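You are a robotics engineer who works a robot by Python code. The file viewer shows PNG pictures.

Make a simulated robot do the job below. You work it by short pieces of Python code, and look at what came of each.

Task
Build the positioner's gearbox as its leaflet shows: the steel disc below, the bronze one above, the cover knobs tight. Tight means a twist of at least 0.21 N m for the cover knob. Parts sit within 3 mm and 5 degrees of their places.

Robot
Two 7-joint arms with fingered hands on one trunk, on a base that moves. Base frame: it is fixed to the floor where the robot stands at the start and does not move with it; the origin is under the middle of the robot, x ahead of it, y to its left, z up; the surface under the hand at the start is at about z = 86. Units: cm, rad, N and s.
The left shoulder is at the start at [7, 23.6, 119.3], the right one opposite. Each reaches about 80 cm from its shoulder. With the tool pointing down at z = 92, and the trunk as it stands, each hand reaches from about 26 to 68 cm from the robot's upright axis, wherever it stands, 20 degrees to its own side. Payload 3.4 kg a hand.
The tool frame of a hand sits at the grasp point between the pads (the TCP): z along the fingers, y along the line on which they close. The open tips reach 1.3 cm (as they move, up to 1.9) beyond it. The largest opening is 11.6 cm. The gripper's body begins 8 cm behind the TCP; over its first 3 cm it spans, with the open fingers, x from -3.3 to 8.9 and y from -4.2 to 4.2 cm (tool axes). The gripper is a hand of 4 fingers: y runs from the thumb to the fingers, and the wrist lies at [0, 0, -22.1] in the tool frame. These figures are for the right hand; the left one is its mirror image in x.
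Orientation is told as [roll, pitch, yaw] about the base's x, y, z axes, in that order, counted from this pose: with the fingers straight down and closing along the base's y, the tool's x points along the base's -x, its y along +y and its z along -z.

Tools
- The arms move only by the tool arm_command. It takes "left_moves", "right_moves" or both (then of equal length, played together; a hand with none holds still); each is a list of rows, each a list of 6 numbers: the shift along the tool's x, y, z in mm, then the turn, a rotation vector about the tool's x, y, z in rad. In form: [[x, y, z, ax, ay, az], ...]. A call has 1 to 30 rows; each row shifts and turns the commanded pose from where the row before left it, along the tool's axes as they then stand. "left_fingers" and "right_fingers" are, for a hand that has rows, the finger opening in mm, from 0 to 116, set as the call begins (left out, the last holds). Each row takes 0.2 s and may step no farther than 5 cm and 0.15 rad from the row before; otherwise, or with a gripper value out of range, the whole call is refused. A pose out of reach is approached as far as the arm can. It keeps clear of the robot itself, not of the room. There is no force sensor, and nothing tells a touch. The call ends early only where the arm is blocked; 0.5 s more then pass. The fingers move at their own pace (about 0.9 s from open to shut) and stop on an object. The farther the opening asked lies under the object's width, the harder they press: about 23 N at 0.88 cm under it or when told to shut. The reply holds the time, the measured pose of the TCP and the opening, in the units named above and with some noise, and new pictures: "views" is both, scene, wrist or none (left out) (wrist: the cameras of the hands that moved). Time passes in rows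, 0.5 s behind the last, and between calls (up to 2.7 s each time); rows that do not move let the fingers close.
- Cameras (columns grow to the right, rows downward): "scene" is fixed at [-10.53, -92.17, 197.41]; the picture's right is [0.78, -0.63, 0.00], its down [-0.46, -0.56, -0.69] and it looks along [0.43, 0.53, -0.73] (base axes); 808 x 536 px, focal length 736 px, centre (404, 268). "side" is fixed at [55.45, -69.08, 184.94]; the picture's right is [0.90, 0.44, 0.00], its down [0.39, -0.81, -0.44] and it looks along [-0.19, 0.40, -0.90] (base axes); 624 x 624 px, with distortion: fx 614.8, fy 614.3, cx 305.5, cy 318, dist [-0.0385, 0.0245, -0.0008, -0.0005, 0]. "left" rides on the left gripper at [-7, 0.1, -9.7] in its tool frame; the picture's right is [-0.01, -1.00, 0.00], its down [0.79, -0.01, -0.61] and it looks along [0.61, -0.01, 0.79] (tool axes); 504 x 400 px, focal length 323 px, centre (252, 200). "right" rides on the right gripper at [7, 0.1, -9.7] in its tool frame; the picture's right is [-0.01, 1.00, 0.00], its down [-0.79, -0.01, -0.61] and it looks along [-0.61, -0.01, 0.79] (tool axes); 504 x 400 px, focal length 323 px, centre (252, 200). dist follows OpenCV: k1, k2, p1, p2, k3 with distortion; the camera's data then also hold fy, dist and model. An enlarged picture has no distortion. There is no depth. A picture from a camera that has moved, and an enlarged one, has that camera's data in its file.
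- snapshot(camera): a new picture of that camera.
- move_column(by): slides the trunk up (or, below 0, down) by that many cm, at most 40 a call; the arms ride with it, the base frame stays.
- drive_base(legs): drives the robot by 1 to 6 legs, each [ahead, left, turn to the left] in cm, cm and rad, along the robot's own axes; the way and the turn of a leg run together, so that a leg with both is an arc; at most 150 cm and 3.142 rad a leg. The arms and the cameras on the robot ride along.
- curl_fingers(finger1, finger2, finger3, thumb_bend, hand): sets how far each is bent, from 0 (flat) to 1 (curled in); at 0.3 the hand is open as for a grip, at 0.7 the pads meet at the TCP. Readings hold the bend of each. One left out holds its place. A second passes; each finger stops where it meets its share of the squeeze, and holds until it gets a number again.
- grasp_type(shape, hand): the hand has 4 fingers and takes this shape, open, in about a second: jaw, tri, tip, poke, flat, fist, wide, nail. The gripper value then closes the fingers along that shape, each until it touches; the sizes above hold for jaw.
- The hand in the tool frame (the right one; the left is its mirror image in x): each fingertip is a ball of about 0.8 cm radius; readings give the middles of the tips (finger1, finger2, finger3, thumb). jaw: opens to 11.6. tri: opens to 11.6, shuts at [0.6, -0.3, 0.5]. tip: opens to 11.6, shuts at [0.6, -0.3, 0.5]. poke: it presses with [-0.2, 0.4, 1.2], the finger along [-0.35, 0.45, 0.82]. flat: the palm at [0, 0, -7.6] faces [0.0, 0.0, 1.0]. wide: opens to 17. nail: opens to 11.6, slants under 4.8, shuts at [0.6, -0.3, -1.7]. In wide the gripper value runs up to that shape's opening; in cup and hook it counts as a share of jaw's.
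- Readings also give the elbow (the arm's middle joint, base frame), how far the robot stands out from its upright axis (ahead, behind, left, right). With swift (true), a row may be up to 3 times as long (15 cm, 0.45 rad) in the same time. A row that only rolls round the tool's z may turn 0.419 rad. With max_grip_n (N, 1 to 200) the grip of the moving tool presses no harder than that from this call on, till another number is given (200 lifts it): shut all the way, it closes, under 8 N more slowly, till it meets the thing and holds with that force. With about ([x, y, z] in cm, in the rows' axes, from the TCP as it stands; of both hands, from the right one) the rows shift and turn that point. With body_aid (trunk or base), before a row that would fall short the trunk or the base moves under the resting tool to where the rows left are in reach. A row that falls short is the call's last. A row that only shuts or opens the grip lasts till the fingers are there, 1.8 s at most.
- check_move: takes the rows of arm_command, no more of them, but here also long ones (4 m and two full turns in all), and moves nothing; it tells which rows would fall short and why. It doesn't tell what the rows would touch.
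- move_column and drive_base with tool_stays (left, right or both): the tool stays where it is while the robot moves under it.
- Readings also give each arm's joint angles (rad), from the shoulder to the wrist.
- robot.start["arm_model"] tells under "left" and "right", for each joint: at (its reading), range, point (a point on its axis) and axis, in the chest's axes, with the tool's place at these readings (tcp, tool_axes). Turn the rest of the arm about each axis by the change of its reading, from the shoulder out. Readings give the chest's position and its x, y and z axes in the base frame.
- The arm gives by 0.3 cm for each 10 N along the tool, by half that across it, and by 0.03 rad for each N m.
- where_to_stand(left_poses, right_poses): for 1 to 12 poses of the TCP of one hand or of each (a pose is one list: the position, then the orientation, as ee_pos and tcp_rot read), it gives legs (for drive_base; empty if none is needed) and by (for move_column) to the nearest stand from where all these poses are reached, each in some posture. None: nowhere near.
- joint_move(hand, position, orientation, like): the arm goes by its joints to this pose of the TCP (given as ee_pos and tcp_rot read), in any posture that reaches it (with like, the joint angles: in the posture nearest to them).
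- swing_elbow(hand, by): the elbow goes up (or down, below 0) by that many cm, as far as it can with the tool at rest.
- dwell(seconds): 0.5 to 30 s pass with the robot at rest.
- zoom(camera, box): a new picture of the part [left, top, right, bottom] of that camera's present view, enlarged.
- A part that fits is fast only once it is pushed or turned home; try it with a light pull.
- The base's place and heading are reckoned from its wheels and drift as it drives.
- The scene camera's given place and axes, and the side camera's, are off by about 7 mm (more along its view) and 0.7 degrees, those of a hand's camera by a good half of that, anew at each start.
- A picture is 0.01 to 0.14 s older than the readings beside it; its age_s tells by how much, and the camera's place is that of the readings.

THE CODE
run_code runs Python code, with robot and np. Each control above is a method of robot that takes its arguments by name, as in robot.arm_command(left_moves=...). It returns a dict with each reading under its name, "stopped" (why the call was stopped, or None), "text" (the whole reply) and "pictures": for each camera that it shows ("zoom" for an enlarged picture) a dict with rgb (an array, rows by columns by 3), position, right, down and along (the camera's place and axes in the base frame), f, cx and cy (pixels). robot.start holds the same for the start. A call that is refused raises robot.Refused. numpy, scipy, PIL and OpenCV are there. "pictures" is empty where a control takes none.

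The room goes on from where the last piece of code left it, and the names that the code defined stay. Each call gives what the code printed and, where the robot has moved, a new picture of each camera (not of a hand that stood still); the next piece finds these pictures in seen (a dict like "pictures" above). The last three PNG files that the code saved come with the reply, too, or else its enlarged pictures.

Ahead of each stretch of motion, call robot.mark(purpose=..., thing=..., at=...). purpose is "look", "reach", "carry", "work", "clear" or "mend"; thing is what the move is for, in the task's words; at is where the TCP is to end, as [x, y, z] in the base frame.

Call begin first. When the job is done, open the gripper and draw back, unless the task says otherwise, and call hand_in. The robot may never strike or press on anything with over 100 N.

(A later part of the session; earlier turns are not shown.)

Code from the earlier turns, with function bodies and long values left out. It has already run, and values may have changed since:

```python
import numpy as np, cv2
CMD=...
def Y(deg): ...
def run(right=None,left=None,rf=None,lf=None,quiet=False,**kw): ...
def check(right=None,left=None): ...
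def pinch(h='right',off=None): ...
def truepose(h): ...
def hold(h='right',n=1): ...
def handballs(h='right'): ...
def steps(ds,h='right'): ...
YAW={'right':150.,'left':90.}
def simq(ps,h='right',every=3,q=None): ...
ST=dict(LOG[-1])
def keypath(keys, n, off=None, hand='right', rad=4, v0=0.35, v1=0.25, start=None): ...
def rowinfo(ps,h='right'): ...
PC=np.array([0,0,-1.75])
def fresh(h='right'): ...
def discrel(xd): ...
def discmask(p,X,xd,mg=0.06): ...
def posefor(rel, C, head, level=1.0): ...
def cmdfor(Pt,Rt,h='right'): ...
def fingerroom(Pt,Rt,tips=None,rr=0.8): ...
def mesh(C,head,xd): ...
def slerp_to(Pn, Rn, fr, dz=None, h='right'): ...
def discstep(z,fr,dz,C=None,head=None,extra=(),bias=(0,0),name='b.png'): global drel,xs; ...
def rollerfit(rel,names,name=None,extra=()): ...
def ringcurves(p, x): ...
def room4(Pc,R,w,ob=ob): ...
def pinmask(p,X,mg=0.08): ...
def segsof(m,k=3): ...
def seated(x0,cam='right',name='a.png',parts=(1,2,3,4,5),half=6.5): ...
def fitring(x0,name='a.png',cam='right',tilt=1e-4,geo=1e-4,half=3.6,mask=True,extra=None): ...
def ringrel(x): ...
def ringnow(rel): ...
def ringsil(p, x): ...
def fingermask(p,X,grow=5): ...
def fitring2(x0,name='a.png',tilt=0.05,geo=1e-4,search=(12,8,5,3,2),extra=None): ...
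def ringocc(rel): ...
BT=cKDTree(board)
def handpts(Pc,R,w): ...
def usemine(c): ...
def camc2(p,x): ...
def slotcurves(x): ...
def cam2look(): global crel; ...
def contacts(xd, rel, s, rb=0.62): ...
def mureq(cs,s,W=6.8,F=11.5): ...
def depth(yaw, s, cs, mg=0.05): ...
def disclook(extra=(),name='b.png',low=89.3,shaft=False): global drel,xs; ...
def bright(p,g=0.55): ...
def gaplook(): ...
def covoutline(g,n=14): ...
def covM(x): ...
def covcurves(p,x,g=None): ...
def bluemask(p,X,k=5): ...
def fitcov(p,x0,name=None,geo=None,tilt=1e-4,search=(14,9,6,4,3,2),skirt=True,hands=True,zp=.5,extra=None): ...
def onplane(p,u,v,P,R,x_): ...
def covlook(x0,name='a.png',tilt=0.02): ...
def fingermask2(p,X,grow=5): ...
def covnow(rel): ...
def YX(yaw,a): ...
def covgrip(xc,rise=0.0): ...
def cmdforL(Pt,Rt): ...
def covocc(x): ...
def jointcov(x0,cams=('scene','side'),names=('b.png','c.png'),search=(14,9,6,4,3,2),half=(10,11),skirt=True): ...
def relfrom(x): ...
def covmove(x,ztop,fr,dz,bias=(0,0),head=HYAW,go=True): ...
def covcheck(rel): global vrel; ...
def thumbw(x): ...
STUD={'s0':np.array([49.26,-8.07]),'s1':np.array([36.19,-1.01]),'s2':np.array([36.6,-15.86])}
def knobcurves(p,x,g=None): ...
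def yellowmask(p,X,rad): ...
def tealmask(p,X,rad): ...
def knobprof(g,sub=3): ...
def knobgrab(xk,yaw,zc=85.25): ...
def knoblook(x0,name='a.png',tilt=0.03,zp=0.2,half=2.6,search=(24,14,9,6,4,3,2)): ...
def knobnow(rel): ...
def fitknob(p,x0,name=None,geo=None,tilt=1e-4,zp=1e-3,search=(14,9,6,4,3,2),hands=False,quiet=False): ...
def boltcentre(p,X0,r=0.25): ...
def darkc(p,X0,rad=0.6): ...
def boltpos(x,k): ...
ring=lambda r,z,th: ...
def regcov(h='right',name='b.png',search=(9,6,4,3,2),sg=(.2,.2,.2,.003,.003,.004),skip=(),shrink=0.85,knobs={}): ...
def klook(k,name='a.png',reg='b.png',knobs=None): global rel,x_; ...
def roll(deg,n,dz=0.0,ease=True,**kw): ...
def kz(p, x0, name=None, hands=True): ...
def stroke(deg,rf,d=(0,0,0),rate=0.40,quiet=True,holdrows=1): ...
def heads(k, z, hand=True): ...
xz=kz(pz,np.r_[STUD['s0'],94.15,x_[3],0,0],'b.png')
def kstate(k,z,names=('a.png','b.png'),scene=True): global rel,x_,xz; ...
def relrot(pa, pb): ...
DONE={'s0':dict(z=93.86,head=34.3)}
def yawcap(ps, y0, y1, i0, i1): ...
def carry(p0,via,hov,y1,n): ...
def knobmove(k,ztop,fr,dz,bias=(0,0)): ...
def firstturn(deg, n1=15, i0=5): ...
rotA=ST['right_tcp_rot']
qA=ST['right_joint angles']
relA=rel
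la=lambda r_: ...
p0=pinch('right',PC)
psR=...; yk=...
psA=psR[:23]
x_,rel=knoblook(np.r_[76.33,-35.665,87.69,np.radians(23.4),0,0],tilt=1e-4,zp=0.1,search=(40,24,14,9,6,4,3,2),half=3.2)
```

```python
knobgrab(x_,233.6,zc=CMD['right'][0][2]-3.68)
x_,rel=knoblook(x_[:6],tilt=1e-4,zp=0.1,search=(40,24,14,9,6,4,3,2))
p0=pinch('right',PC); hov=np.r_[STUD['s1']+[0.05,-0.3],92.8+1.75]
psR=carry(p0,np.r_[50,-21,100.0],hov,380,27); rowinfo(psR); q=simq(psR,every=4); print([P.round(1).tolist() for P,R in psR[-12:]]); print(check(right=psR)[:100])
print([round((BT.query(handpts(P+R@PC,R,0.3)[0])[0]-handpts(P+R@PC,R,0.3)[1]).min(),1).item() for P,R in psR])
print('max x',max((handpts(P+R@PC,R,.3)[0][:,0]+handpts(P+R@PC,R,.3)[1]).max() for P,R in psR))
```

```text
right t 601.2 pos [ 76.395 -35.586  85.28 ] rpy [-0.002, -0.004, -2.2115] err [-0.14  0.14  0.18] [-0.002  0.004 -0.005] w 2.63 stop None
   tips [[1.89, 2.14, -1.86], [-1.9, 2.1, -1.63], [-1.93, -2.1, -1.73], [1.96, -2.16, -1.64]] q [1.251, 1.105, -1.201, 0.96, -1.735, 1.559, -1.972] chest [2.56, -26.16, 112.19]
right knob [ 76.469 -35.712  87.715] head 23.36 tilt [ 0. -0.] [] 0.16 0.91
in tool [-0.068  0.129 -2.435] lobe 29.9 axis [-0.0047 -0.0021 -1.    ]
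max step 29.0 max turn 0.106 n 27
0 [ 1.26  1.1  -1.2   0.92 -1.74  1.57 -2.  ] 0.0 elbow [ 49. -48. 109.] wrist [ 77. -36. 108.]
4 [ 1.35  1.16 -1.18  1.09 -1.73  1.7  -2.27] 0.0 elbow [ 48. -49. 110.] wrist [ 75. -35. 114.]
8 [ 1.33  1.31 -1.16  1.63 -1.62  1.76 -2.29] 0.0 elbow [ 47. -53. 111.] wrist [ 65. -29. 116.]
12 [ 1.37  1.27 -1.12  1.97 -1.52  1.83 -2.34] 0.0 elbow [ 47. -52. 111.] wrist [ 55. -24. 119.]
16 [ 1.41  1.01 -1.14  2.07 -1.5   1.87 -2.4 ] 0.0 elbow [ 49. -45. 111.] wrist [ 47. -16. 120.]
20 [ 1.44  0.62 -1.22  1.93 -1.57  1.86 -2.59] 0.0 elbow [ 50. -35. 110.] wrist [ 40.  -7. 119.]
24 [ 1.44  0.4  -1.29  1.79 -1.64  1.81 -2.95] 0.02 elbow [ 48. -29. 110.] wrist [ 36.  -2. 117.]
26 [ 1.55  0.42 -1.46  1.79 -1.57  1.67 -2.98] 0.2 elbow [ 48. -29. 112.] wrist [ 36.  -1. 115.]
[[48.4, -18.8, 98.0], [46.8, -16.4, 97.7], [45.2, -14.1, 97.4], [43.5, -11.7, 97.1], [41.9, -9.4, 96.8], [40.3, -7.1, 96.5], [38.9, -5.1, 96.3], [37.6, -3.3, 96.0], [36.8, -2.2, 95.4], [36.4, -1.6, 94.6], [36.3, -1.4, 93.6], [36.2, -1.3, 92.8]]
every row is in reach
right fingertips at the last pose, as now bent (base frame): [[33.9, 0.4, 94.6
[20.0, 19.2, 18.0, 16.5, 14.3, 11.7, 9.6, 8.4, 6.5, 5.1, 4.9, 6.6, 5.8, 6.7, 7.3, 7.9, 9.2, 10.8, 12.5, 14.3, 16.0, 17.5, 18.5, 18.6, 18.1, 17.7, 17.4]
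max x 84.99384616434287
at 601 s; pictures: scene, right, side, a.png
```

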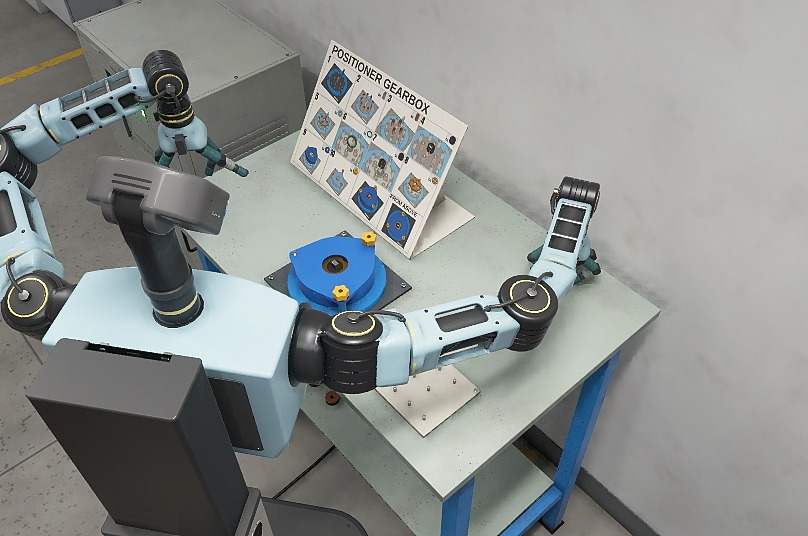

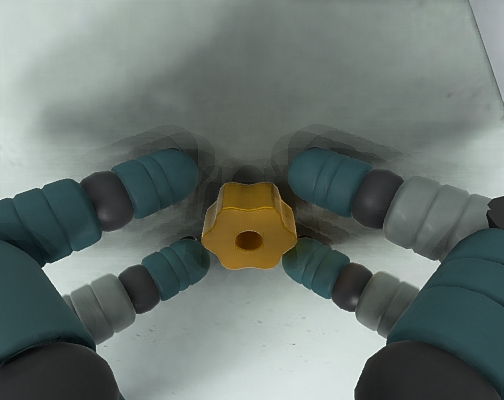

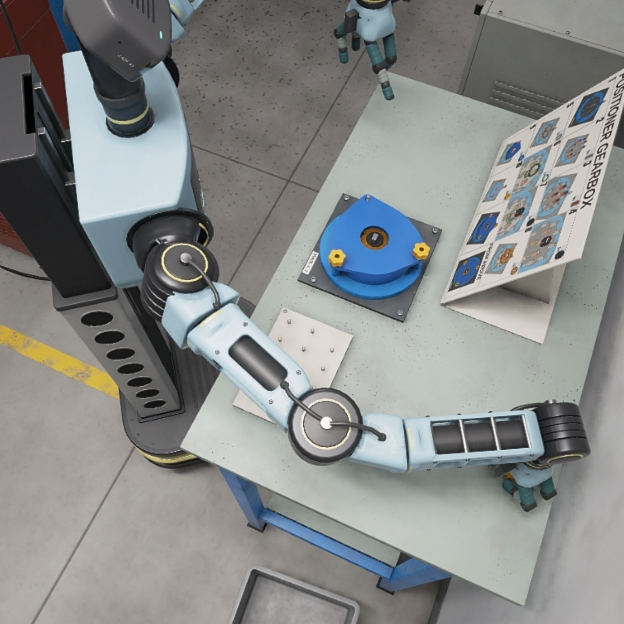

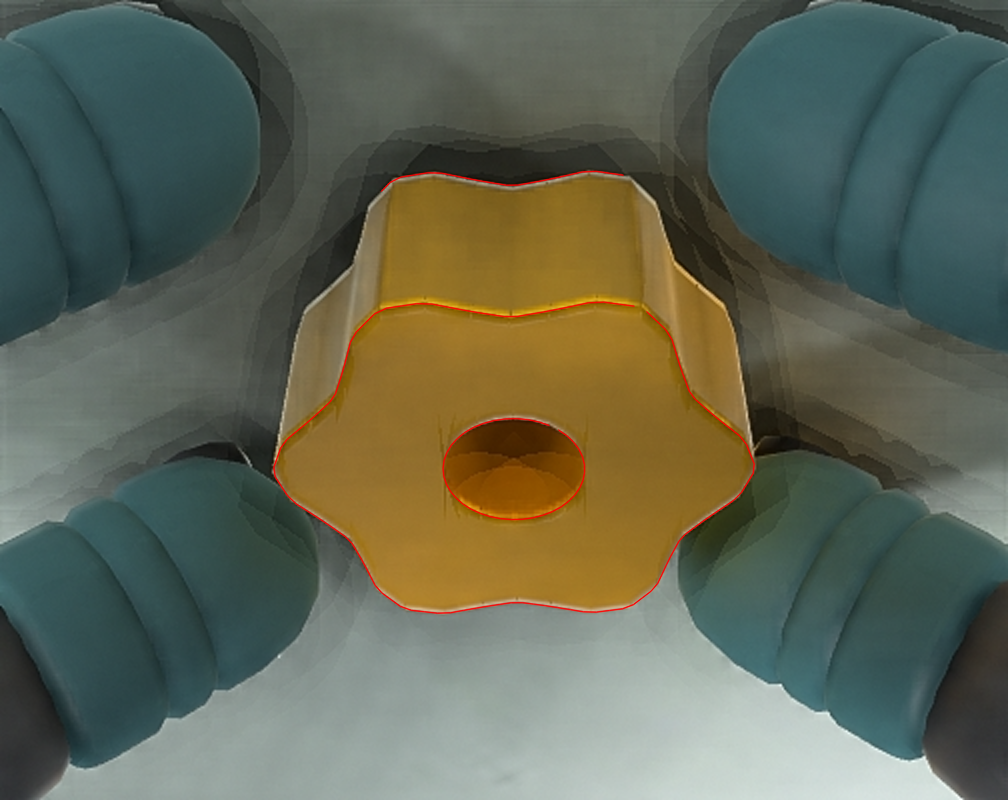

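```python
print(ST['left_elbow'],CMD['left'][0],ST['left_shape'],ST['left_fingertips'])
fresh('left'); LB=handballs('left')
Pl,Rl=CMD['left']; LB+= [(Pl+Rl@np.array([xx,0,zz]),4.5) for xx in(0,) for zz in(-10,-14,-18,-22)]+[(Pl+Rl@np.array([4.5,0,-10.]),2.5)]
LC=np.array([c for c,r in LB]); LR=np.array([r for c,r in LB])
def clr(Pc_,R,shift=0):
    W,rr=handpts(Pc_,R,2.6); W=np.vstack([W,Pc_+np.outer([12,16,20,24],[0,0,1])]); rr=np.r_[rr,4.5,4.5,6,6]
    return (np.linalg.norm(W[:,None]-(LC+shift)[None],axis=2)-rr[:,None]-LR[None]).min()
print([round(clr(np.r_[STUD['s1'],93.5],Y(a)),1).item() for a in range(0,360,20)])
print([round(clr(np.r_[STUD['s1'],93.5],Y(a),np.array([-1.5,5,2])),1).item() for a in range(0,360,20)])
```

```text
[-2.4, 21.8, 120.8] [ 27.0346  16.0123 105.9424] fingers [[-1.89, 5.17, 0.46], [1.92, 3.75, 0.39], [1.91, -9.34, -1.23], [-1.93, -2.43, 0.63]]
[1.8, 1.8, 1.8, 1.8, 1.8, 1.8, 1.8, 1.8, 1.8, 1.8, 1.8, 1.8, 1.8, 1.3, 1.6, 1.2, 1.8, 1.8]
[6.0, 6.0, 6.0, 6.0, 6.0, 6.0, 6.0, 6.0, 6.0, 6.0, 6.0, 6.0, 5.9, 6.0, 6.0, 6.0, 6.0, 6.0]
at 601 s; pictures: none, as the robot has not moved
```

```python
d=CMD['right'][1]@np.array([-0.04,0.11,0]); run(right=steps([d,d,d,d,d]),rf=0)
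p0=pinch('right',PC)
psR=carry(p0,np.r_[50,-21,100.0],hov,368,27); rowinfo(psR)
t=(np.arange(8)+1)/8; psL=[(Pl+np.array([-1.5,5,2])*(3*a*a-2*a**3),Rl) for a in t]
c=check(right=psR,left=psL+[psL[-1]]*(len(psR)-len(psL))); print(c[:60]); assert 'every row' in c
robot.mark(purpose='carry',thing='cover knob',at=[36.19,-1.0,91.6])
run(right=psR,left=psL,lf=116); YAW['right']=368
fresh('right'); fresh('left'); regcov(skip=('s1',),knobs=DONE)
x_,rel=knoblook(heads('s1',truepose('right')[0][2]+2.6),'a.png',tilt=.03,half=2.0,search=(14,9,6,4,3,2)); print('bottom',(x_[:3]-1.73*covM(x_)[:,2]-np.r_[STUD['s1'],0]).round(3))
```

```text
right t 602.8 pos [ 76.365 -35.625  85.16 ] rpy [-0.002, -0.004, -2.2115] err [-0.23  0.19  0.06] [-0.002  0.004 -0.005] w 0.0 stop None
   tips [[1.89, 0.15, -2.06], [-1.89, 0.27, -2.01], [-1.92, -0.3, -2.02], [1.9, -0.26, -1.99]] q [1.251, 1.103, -1.201, 0.953, -1.735, 1.557, -1.977] chest [2.57, -26.16, 112.18]
max step 29.0 max turn 0.098 n 27
every row is in reach
left fingertips at the last pose, as n
right t 609.7 pos [36.366 -0.975 92.7  ] rpy [-0.004, -0.001, 0.1345] err [ 0.13  0.33 -0.1 ] [-0.004 -0.002 -0.005] w 0.0 stop None
   tips [[1.94, 0.33, -1.88], [-1.92, 0.29, -1.78], [-1.91, -0.32, -1.75], [1.92, -0.29, -1.85]] q [1.497, 0.393, -1.405, 1.77, -1.613, 1.721, -2.779] chest [2.43, -26.06, 112.14]
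left t 609.7 pos [ 25.262  20.894 108.   ] rpy [-0.006, 0.002, 1.0495] err [-0.27 -0.12  0.06] [-0.005 -0.004  0.002] w 11.65 stop None
   tips [[-1.89, 6.64, 0.53], [1.87, 6.57, 0.49], [1.9, -6.55, 0.35], [-1.92, -6.55, 0.5]] q [1.99, 0.785, -1.571, 1.583, -1.262, 1.854, -0.375] chest [2.43, -26.06, 112.14]
reg [ 0.047  0.02  -0.106 -0.    -0.001  0.005] n 85 med 0.37 inl 0.86 tcp shift [-0.051  0.027  0.098] rot [ 0.0018 -0.0001 -0.0045]
right knob [36.324 -0.898 95.284] head 39.02 tilt [-0.0102  0.0136] [] 0.25 0.9
in tool [-0.018  0.043 -2.486] lobe 148.4 axis [-0.016   0.006  -0.9999]
bottom [ 0.11   0.094 93.554]
at 610 s; pictures: scene, right, left, side, b.png, a.png
```

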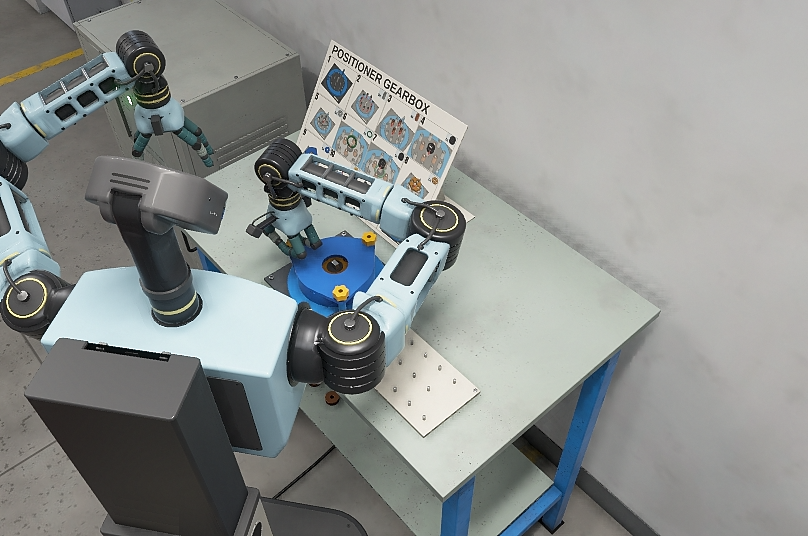

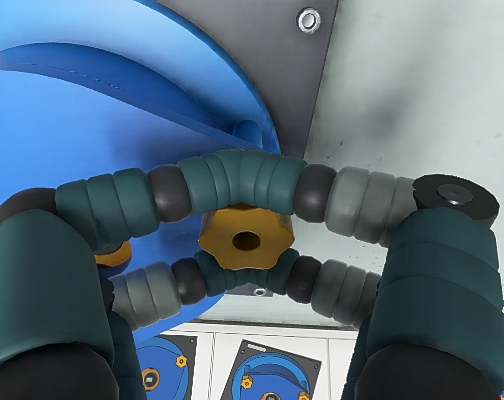

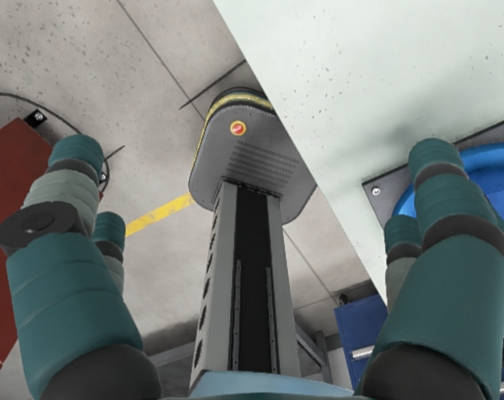

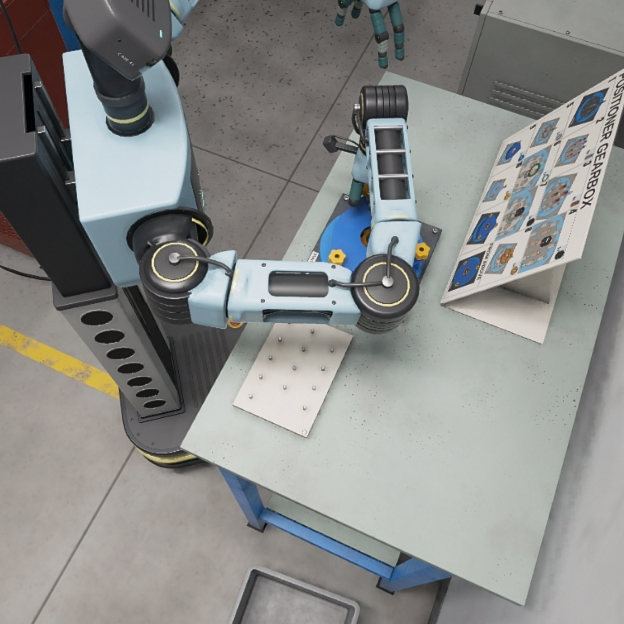

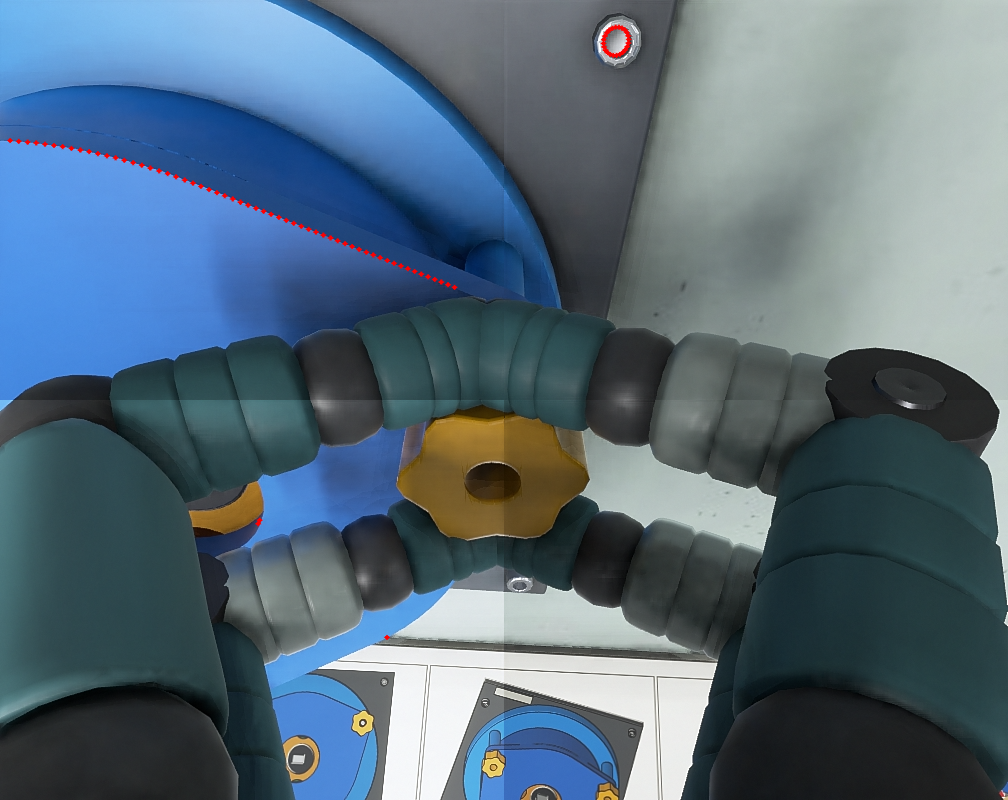

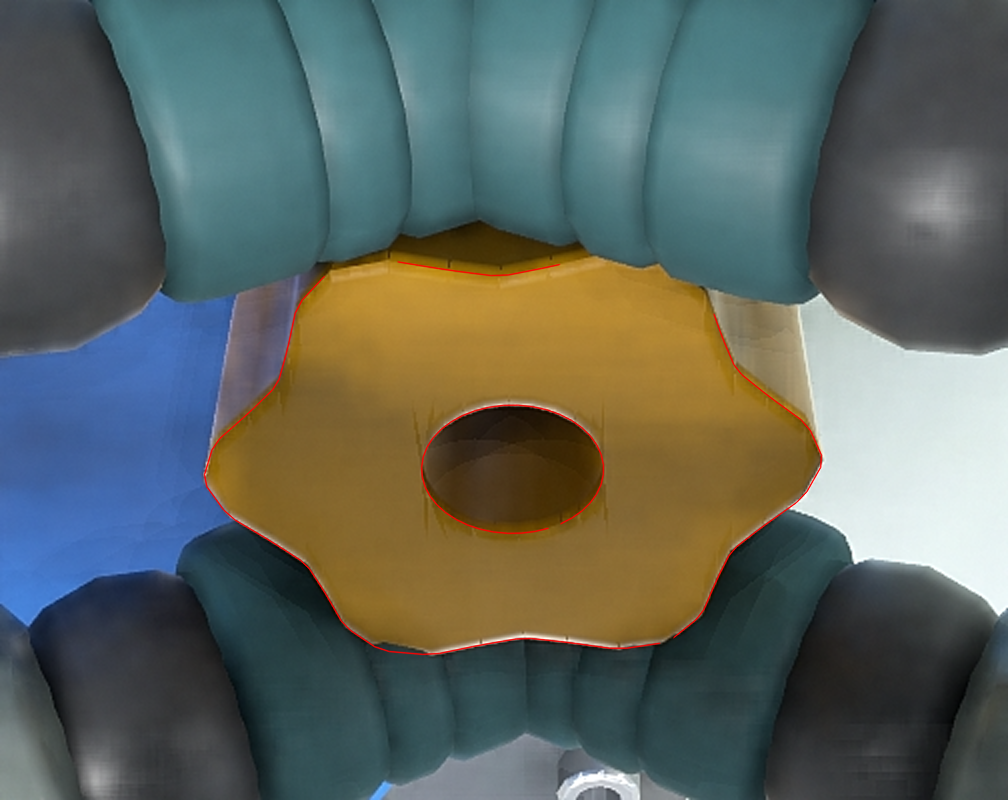

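```python
d=np.array([-0.11,-0.094,0]); run(right=steps([d*.6+[0,0,-.15],d+[0,0,-.4],d+[0,0,-.58]]))
def kb(k,name=None):
    global x_,rel
    fresh('right'); regcov(skip=(k,),knobs=DONE,name=None); x_,rel=knoblook(knobnow(rel),name,tilt=.03,half=2.0,search=(14,9,6,4,3,2)); b=x_[:3]-1.73*covM(x_)[:,2]-np.r_[STUD[k],0]; print('bottom',b.round(3)); return b
b=kb('s1','a.png')
```

```text
right t 610.6 pos [36.116 -1.084 92.21 ] rpy [-0.004, -0.001, 0.1345] err [-0.01  0.32 -0.01] [-0.004 -0.002 -0.005] w 0.0 stop None
   tips [[1.94, 0.33, -1.88], [-1.92, 0.29, -1.78], [-1.91, -0.32, -1.75], [1.92, -0.29, -1.85]] q [1.491, 0.396, -1.412, 1.78, -1.621, 1.714, -2.773] chest [2.43, -26.06, 112.14]
reg [-0.     0.133 -0.092 -0.001 -0.001  0.005] n 153 med 0.33 inl 0.87 tcp shift [ 0.061 -0.009  0.162] rot [ 0.0023 -0.0009 -0.0053]
right knob [36.184 -1.042 94.856] head 39.0 tilt [-0.0111  0.012 ] [] 0.2 0.88
in tool [-0.019  0.044 -2.484] lobe 148.4 axis [-0.0156  0.0074 -0.9999]
bottom [-0.026 -0.051 93.126]
at 611 s; pictures: scene, right, side, a.png
```

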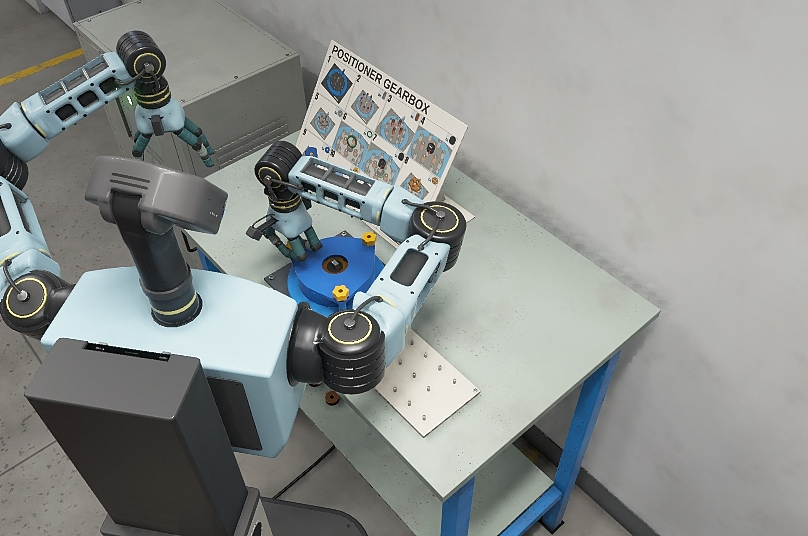

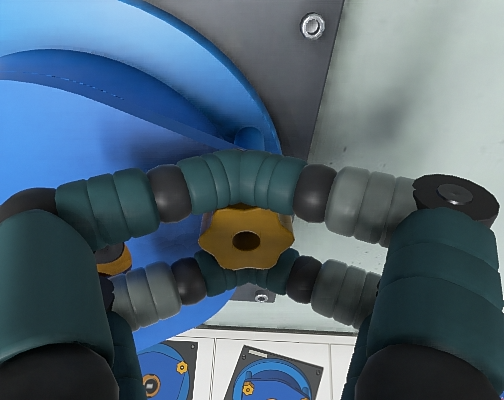

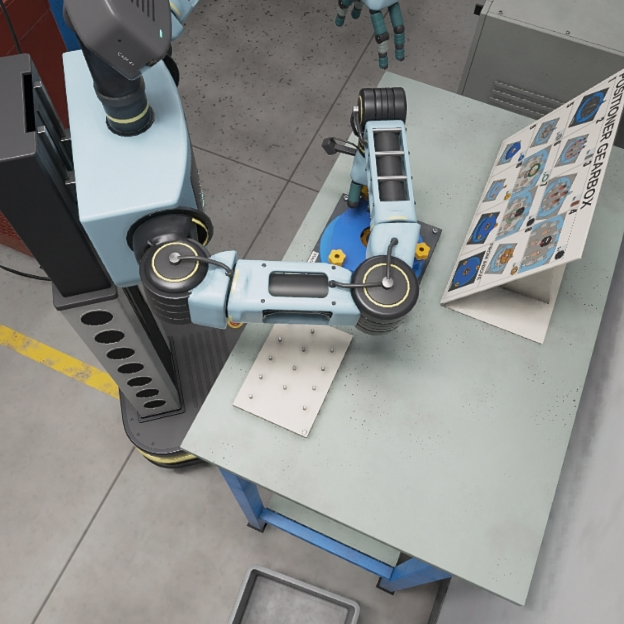

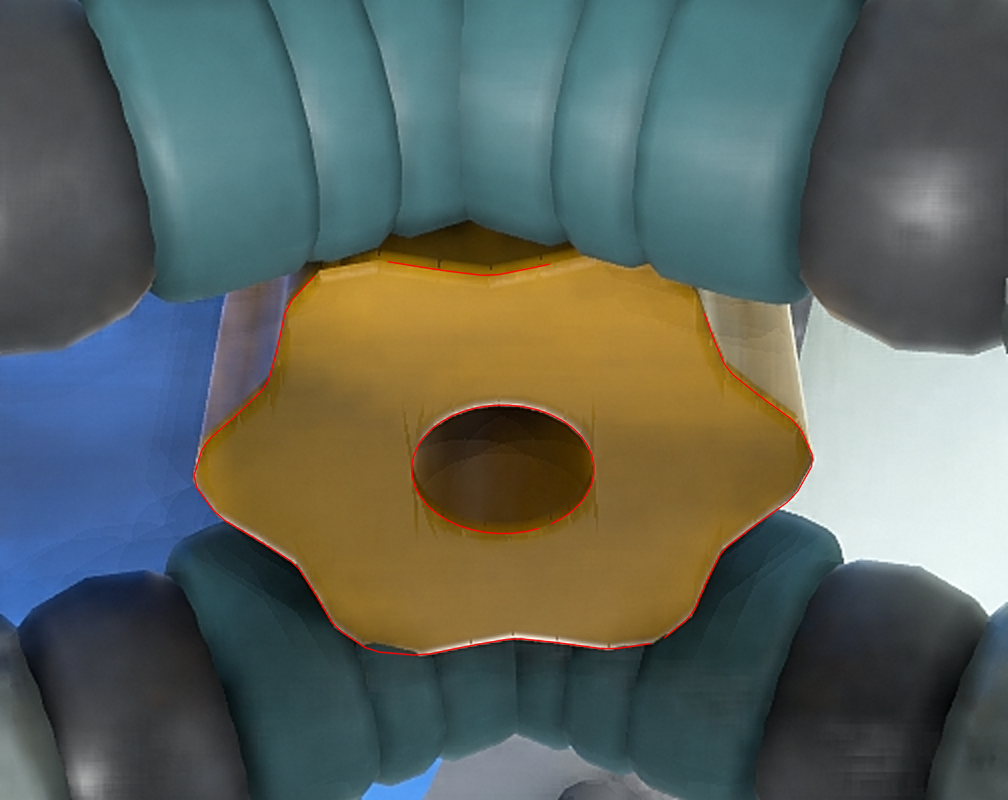

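```python
run(right=steps([[0.02,0.04,-0.32],[0.02,0.04,-0.62],[0.02,0.04,-0.82]]))
b=kb('s1','a.png')
```

```text
right t 611.5 pos [36.306 -0.985 91.69 ] rpy [0.0, -0.003, 0.1345] err [0.16 0.38 0.29] [ 0.    -0.003 -0.005] w 0.0 stop None
   tips [[1.94, 0.33, -1.88], [-1.91, 0.29, -1.83], [-1.91, -0.32, -1.75], [1.92, -0.29, -1.85]] q [1.48, 0.396, -1.419, 1.777, -1.634, 1.702, -2.779] chest [2.4, -26.16, 112.12]
reg [-0.022 -0.015 -0.169 -0.002 -0.001  0.005] n 149 med 0.39 inl 0.85 tcp shift [-0.089 -0.045  0.141] rot [ 0.0026 -0.002  -0.0049]
right knob [36.205 -1.009 94.385] head 38.89 tilt [0.0004 0.0009] [] 0.23 0.89
in tool [-0.003  0.027 -2.554] lobe 148.5 axis [-0.0059  0.0009 -1.    ]
bottom [ 0.013  0.002 92.655]
at 612 s; pictures: scene, right, side, a.png
```

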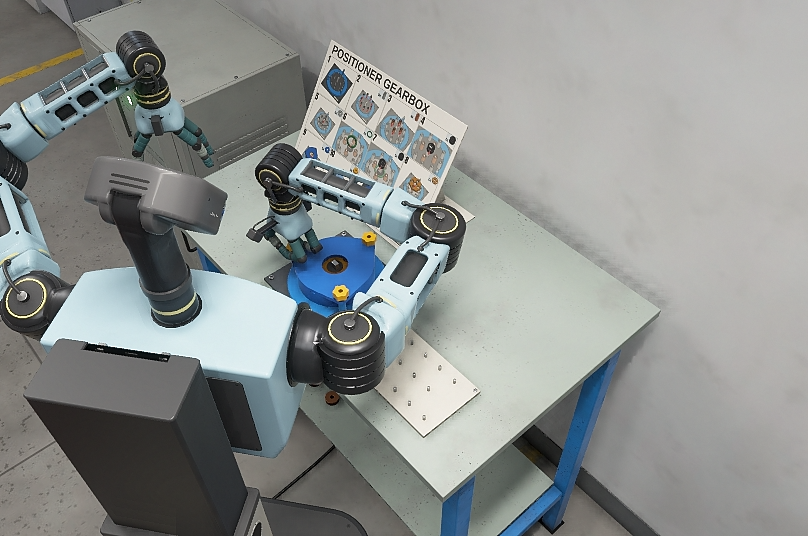

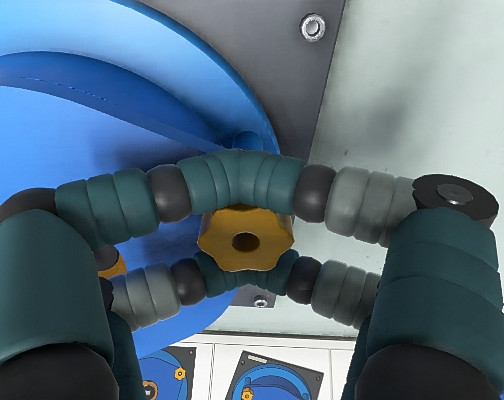

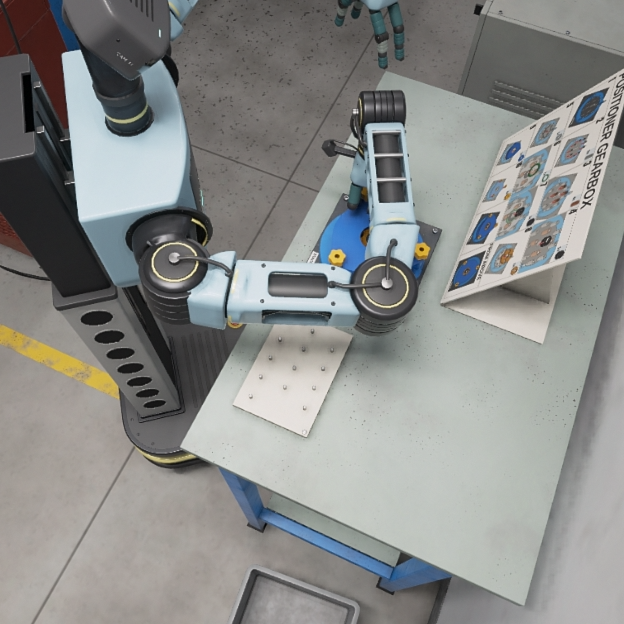

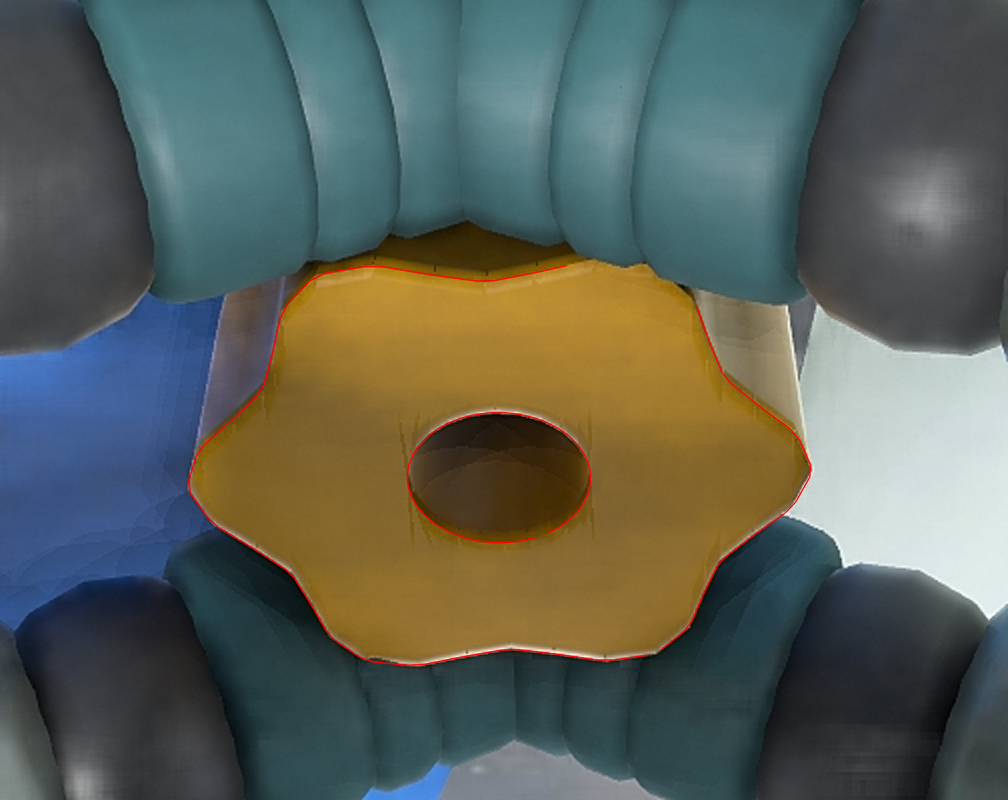

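```python
robot.mark(purpose='work',thing='cover knob',at=[36.19,-1.0,91.4])
stroke(-324,None,d=(0,0,-0.03),quiet=False,holdrows=0)
print(CMD['right'][0]); kstate('s1',94.26)
```

```text
right t 615.3 pos [36.326 -1.015 91.64 ] rpy [-0.006, 0.0, 0.7665] err [0.18 0.35 0.27] [-0.004 -0.004 -0.001] w 0.0 stop None
   tips [[1.94, 0.33, -1.88], [-1.91, 0.29, -1.83], [-1.92, -0.13, -1.84], [1.92, -0.29, -1.85]] q [1.414, 0.382, -1.337, 1.777, -1.684, 1.773, 2.871] chest [2.39, -26.09, 111.64]
[36.15  -1.364 91.37 ]
right knob [36.299 -0.979 94.245] head 15.19 tilt [-0.0011  0.0001] [] 0.18 0.94
in tool [-0.006  0.031 -2.606] lobe -151.3 axis [-0.0009 -0.0047 -1.    ]
scene knob [36.183 -1.013 94.275] head 15.3 0.22 0.96
at 615 s; pictures: scene, right, side, a.png, b.png
```

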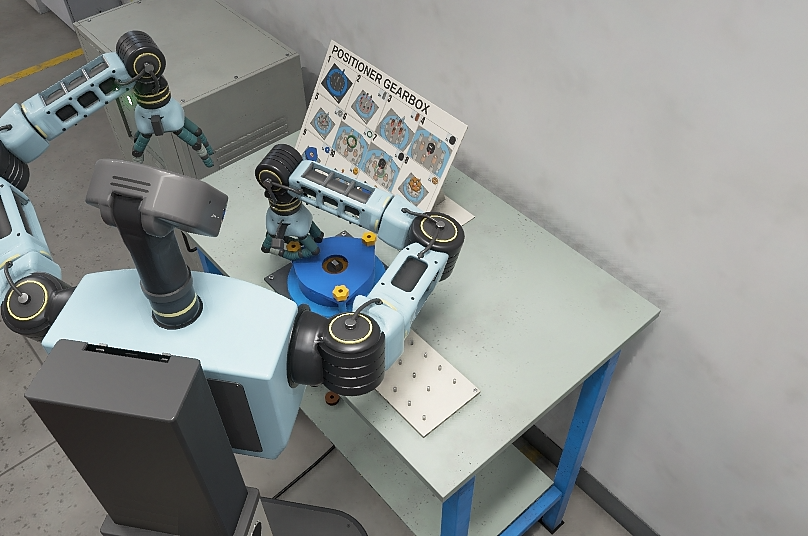

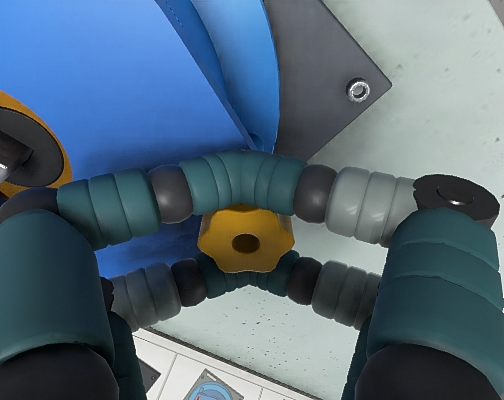

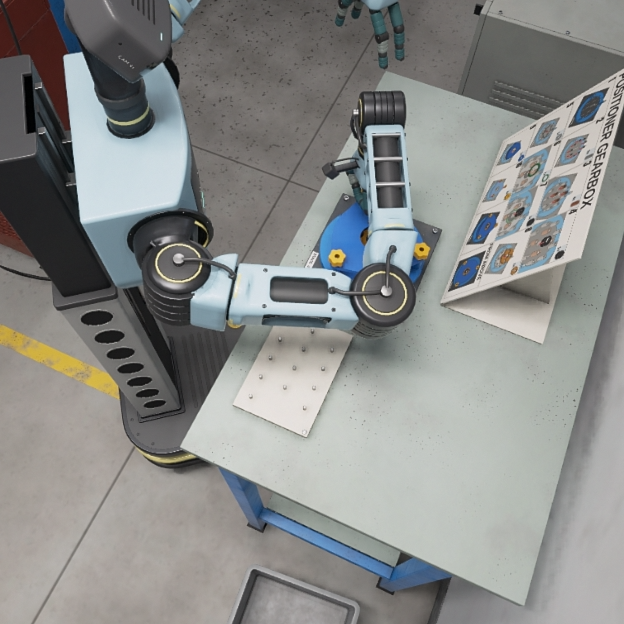

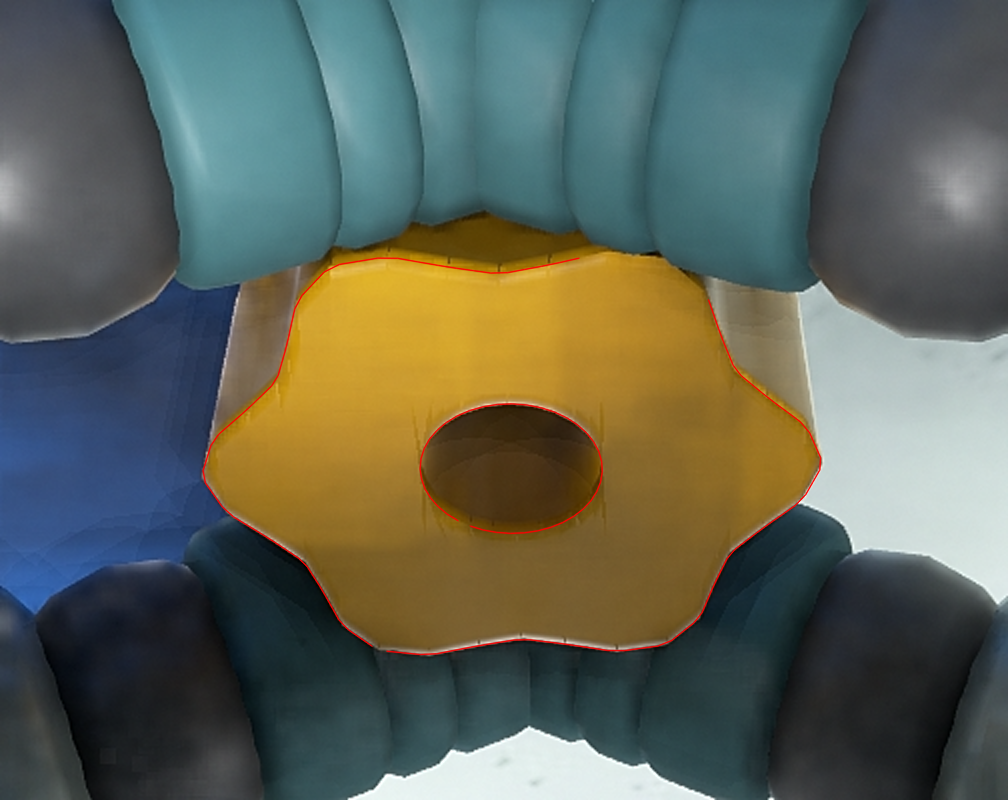

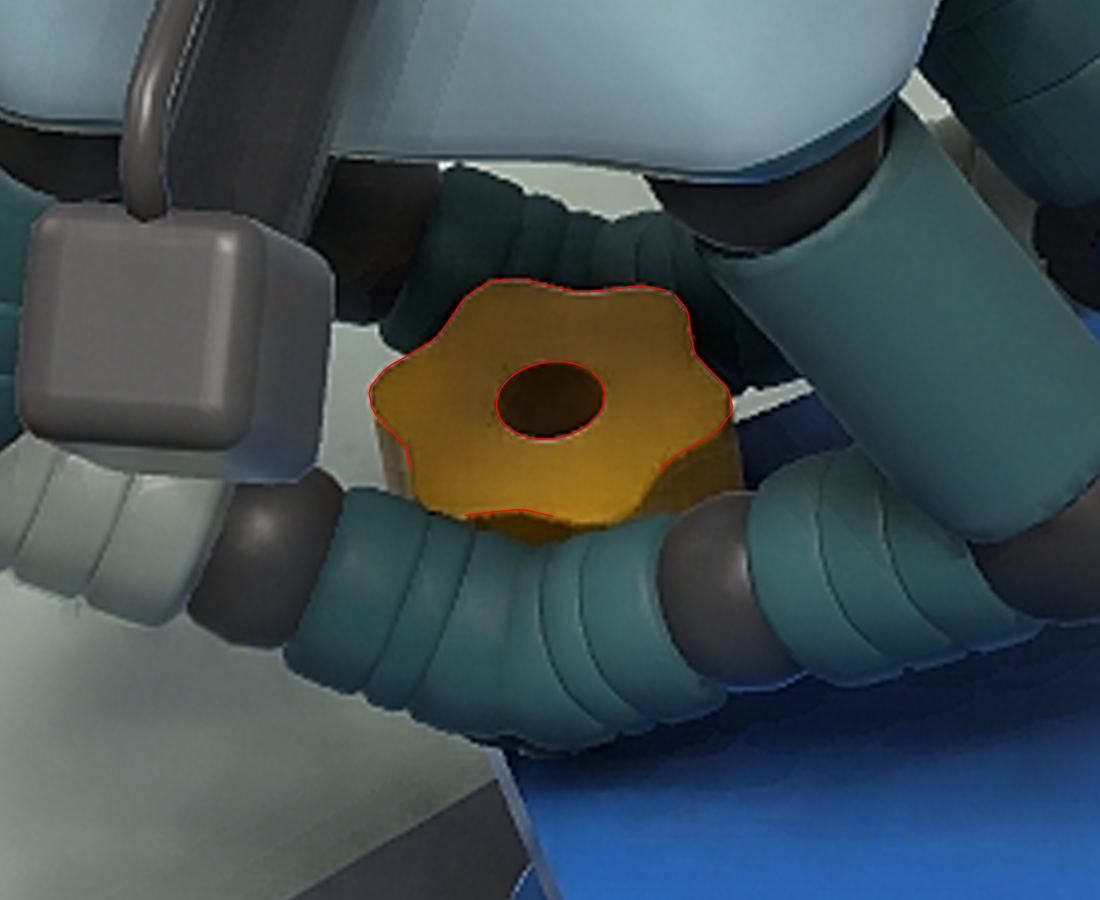

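```python
stroke(327,22,d=(0.04,0,0.25),quiet=False)
stroke(-327,0,d=(0,0,-0.12),quiet=False)
kstate('s1',94.16,(None,None))
assert abs(xz[2]-94.165)<0.05
stroke(327,22); stroke(-327,0,d=(0,0,-0.11),quiet=False)
kstate('s1',94.05,(None,None))
assert abs(xz[2]-94.055)<0.05
stroke(327,22); stroke(-327,0,d=(0,0,-0.08),quiet=False)
kstate('s1',93.94)
```

```text
right t 620.0 pos [36.336 -1.065 91.67 ] rpy [-0.003, -0.003, 0.1865] err [0.15 0.3  0.05] [-0.002 -0.004 -0.005] w 2.34 stop None
   tips [[1.91, 1.96, -1.72], [-1.87, 1.87, -1.64], [-1.89, -1.93, -1.71], [1.84, -2.05, -1.8]] q [1.508, 0.401, -1.438, 1.782, -1.611, 1.689, -2.824] chest [2.43, -26.1, 111.64]
right t 624.6 pos [36.256 -1.065 91.45 ] rpy [-0.007, 0.002, 0.7645] err [ 0.07  0.3  -0.05] [-0.006 -0.003 -0.003] w 0.0 stop None
   tips [[1.84, 0.32, -1.93], [-1.87, 0.27, -1.98], [-1.9, -0.25, -1.88], [1.88, -0.26, -2.02]] q [1.414, 0.384, -1.351, 1.778, -1.686, 1.763, 2.873] chest [2.5, -25.84, 111.9]
right knob [36.239 -1.034 94.186] head -0.21 tilt [0.0008 0.0006] [] 0.14 0.92
in tool [-0.004  0.015 -2.736] lobe -136.0 axis [ 0.0023 -0.008  -1.    ]
scene knob [36.182 -1.009 94.171] head -0.3 0.22 0.99
right t 633.9 pos [36.196 -0.975 91.38 ] rpy [-0.003, 0.005, 0.7615] err [ 0.01  0.39 -0.01] [-0.006  0.002 -0.006] w 0.0 stop None
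   tips [[1.93, 0.29, -1.84], [-1.91, 0.34, -1.76], [-1.9, -0.2, -1.91], [1.87, -0.34, -1.86]] q [1.395, 0.384, -1.333, 1.778, -1.698, 1.77, 2.873] chest [2.52, -25.82, 111.98]
right knob [36.194 -0.947 94.082] head 44.54 tilt [-0.0007 -0.001 ] [] 0.2 0.91
in tool [-0.005  0.014 -2.702] lobe 179.1 axis [ 0.0051 -0.0018 -1.    ]
scene knob [36.181 -1.012 94.06 ] head 44.7 0.21 0.98
right t 643.1 pos [36.246 -0.895 91.11 ] rpy [-0.003, -0.001, 0.7605] err [ 0.06  0.47 -0.2 ] [-0.001 -0.003 -0.007] w 0.02 stop None
   tips [[1.96, 0.24, -1.89], [-1.96, 0.34, -1.88], [-1.89, -0.29, -2.07], [1.9, -0.31, -1.98]] q [1.398, 0.387, -1.347, 1.782, -1.7, 1.758, 2.873] chest [2.56, -25.96, 112.02]
right knob [36.232 -0.886 93.904] head 29.53 tilt [-0.0009 -0.0036] [] 0.18 0.86
in tool [ 0.003  0.009 -2.795] lobe -166.0 axis [ 0.0015  0.0007 -1.    ]
scene knob [36.18  -1.014 93.953] head 30.1 0.28 0.95
at 643 s; pictures: scene, right, side, a.png, b.png
```

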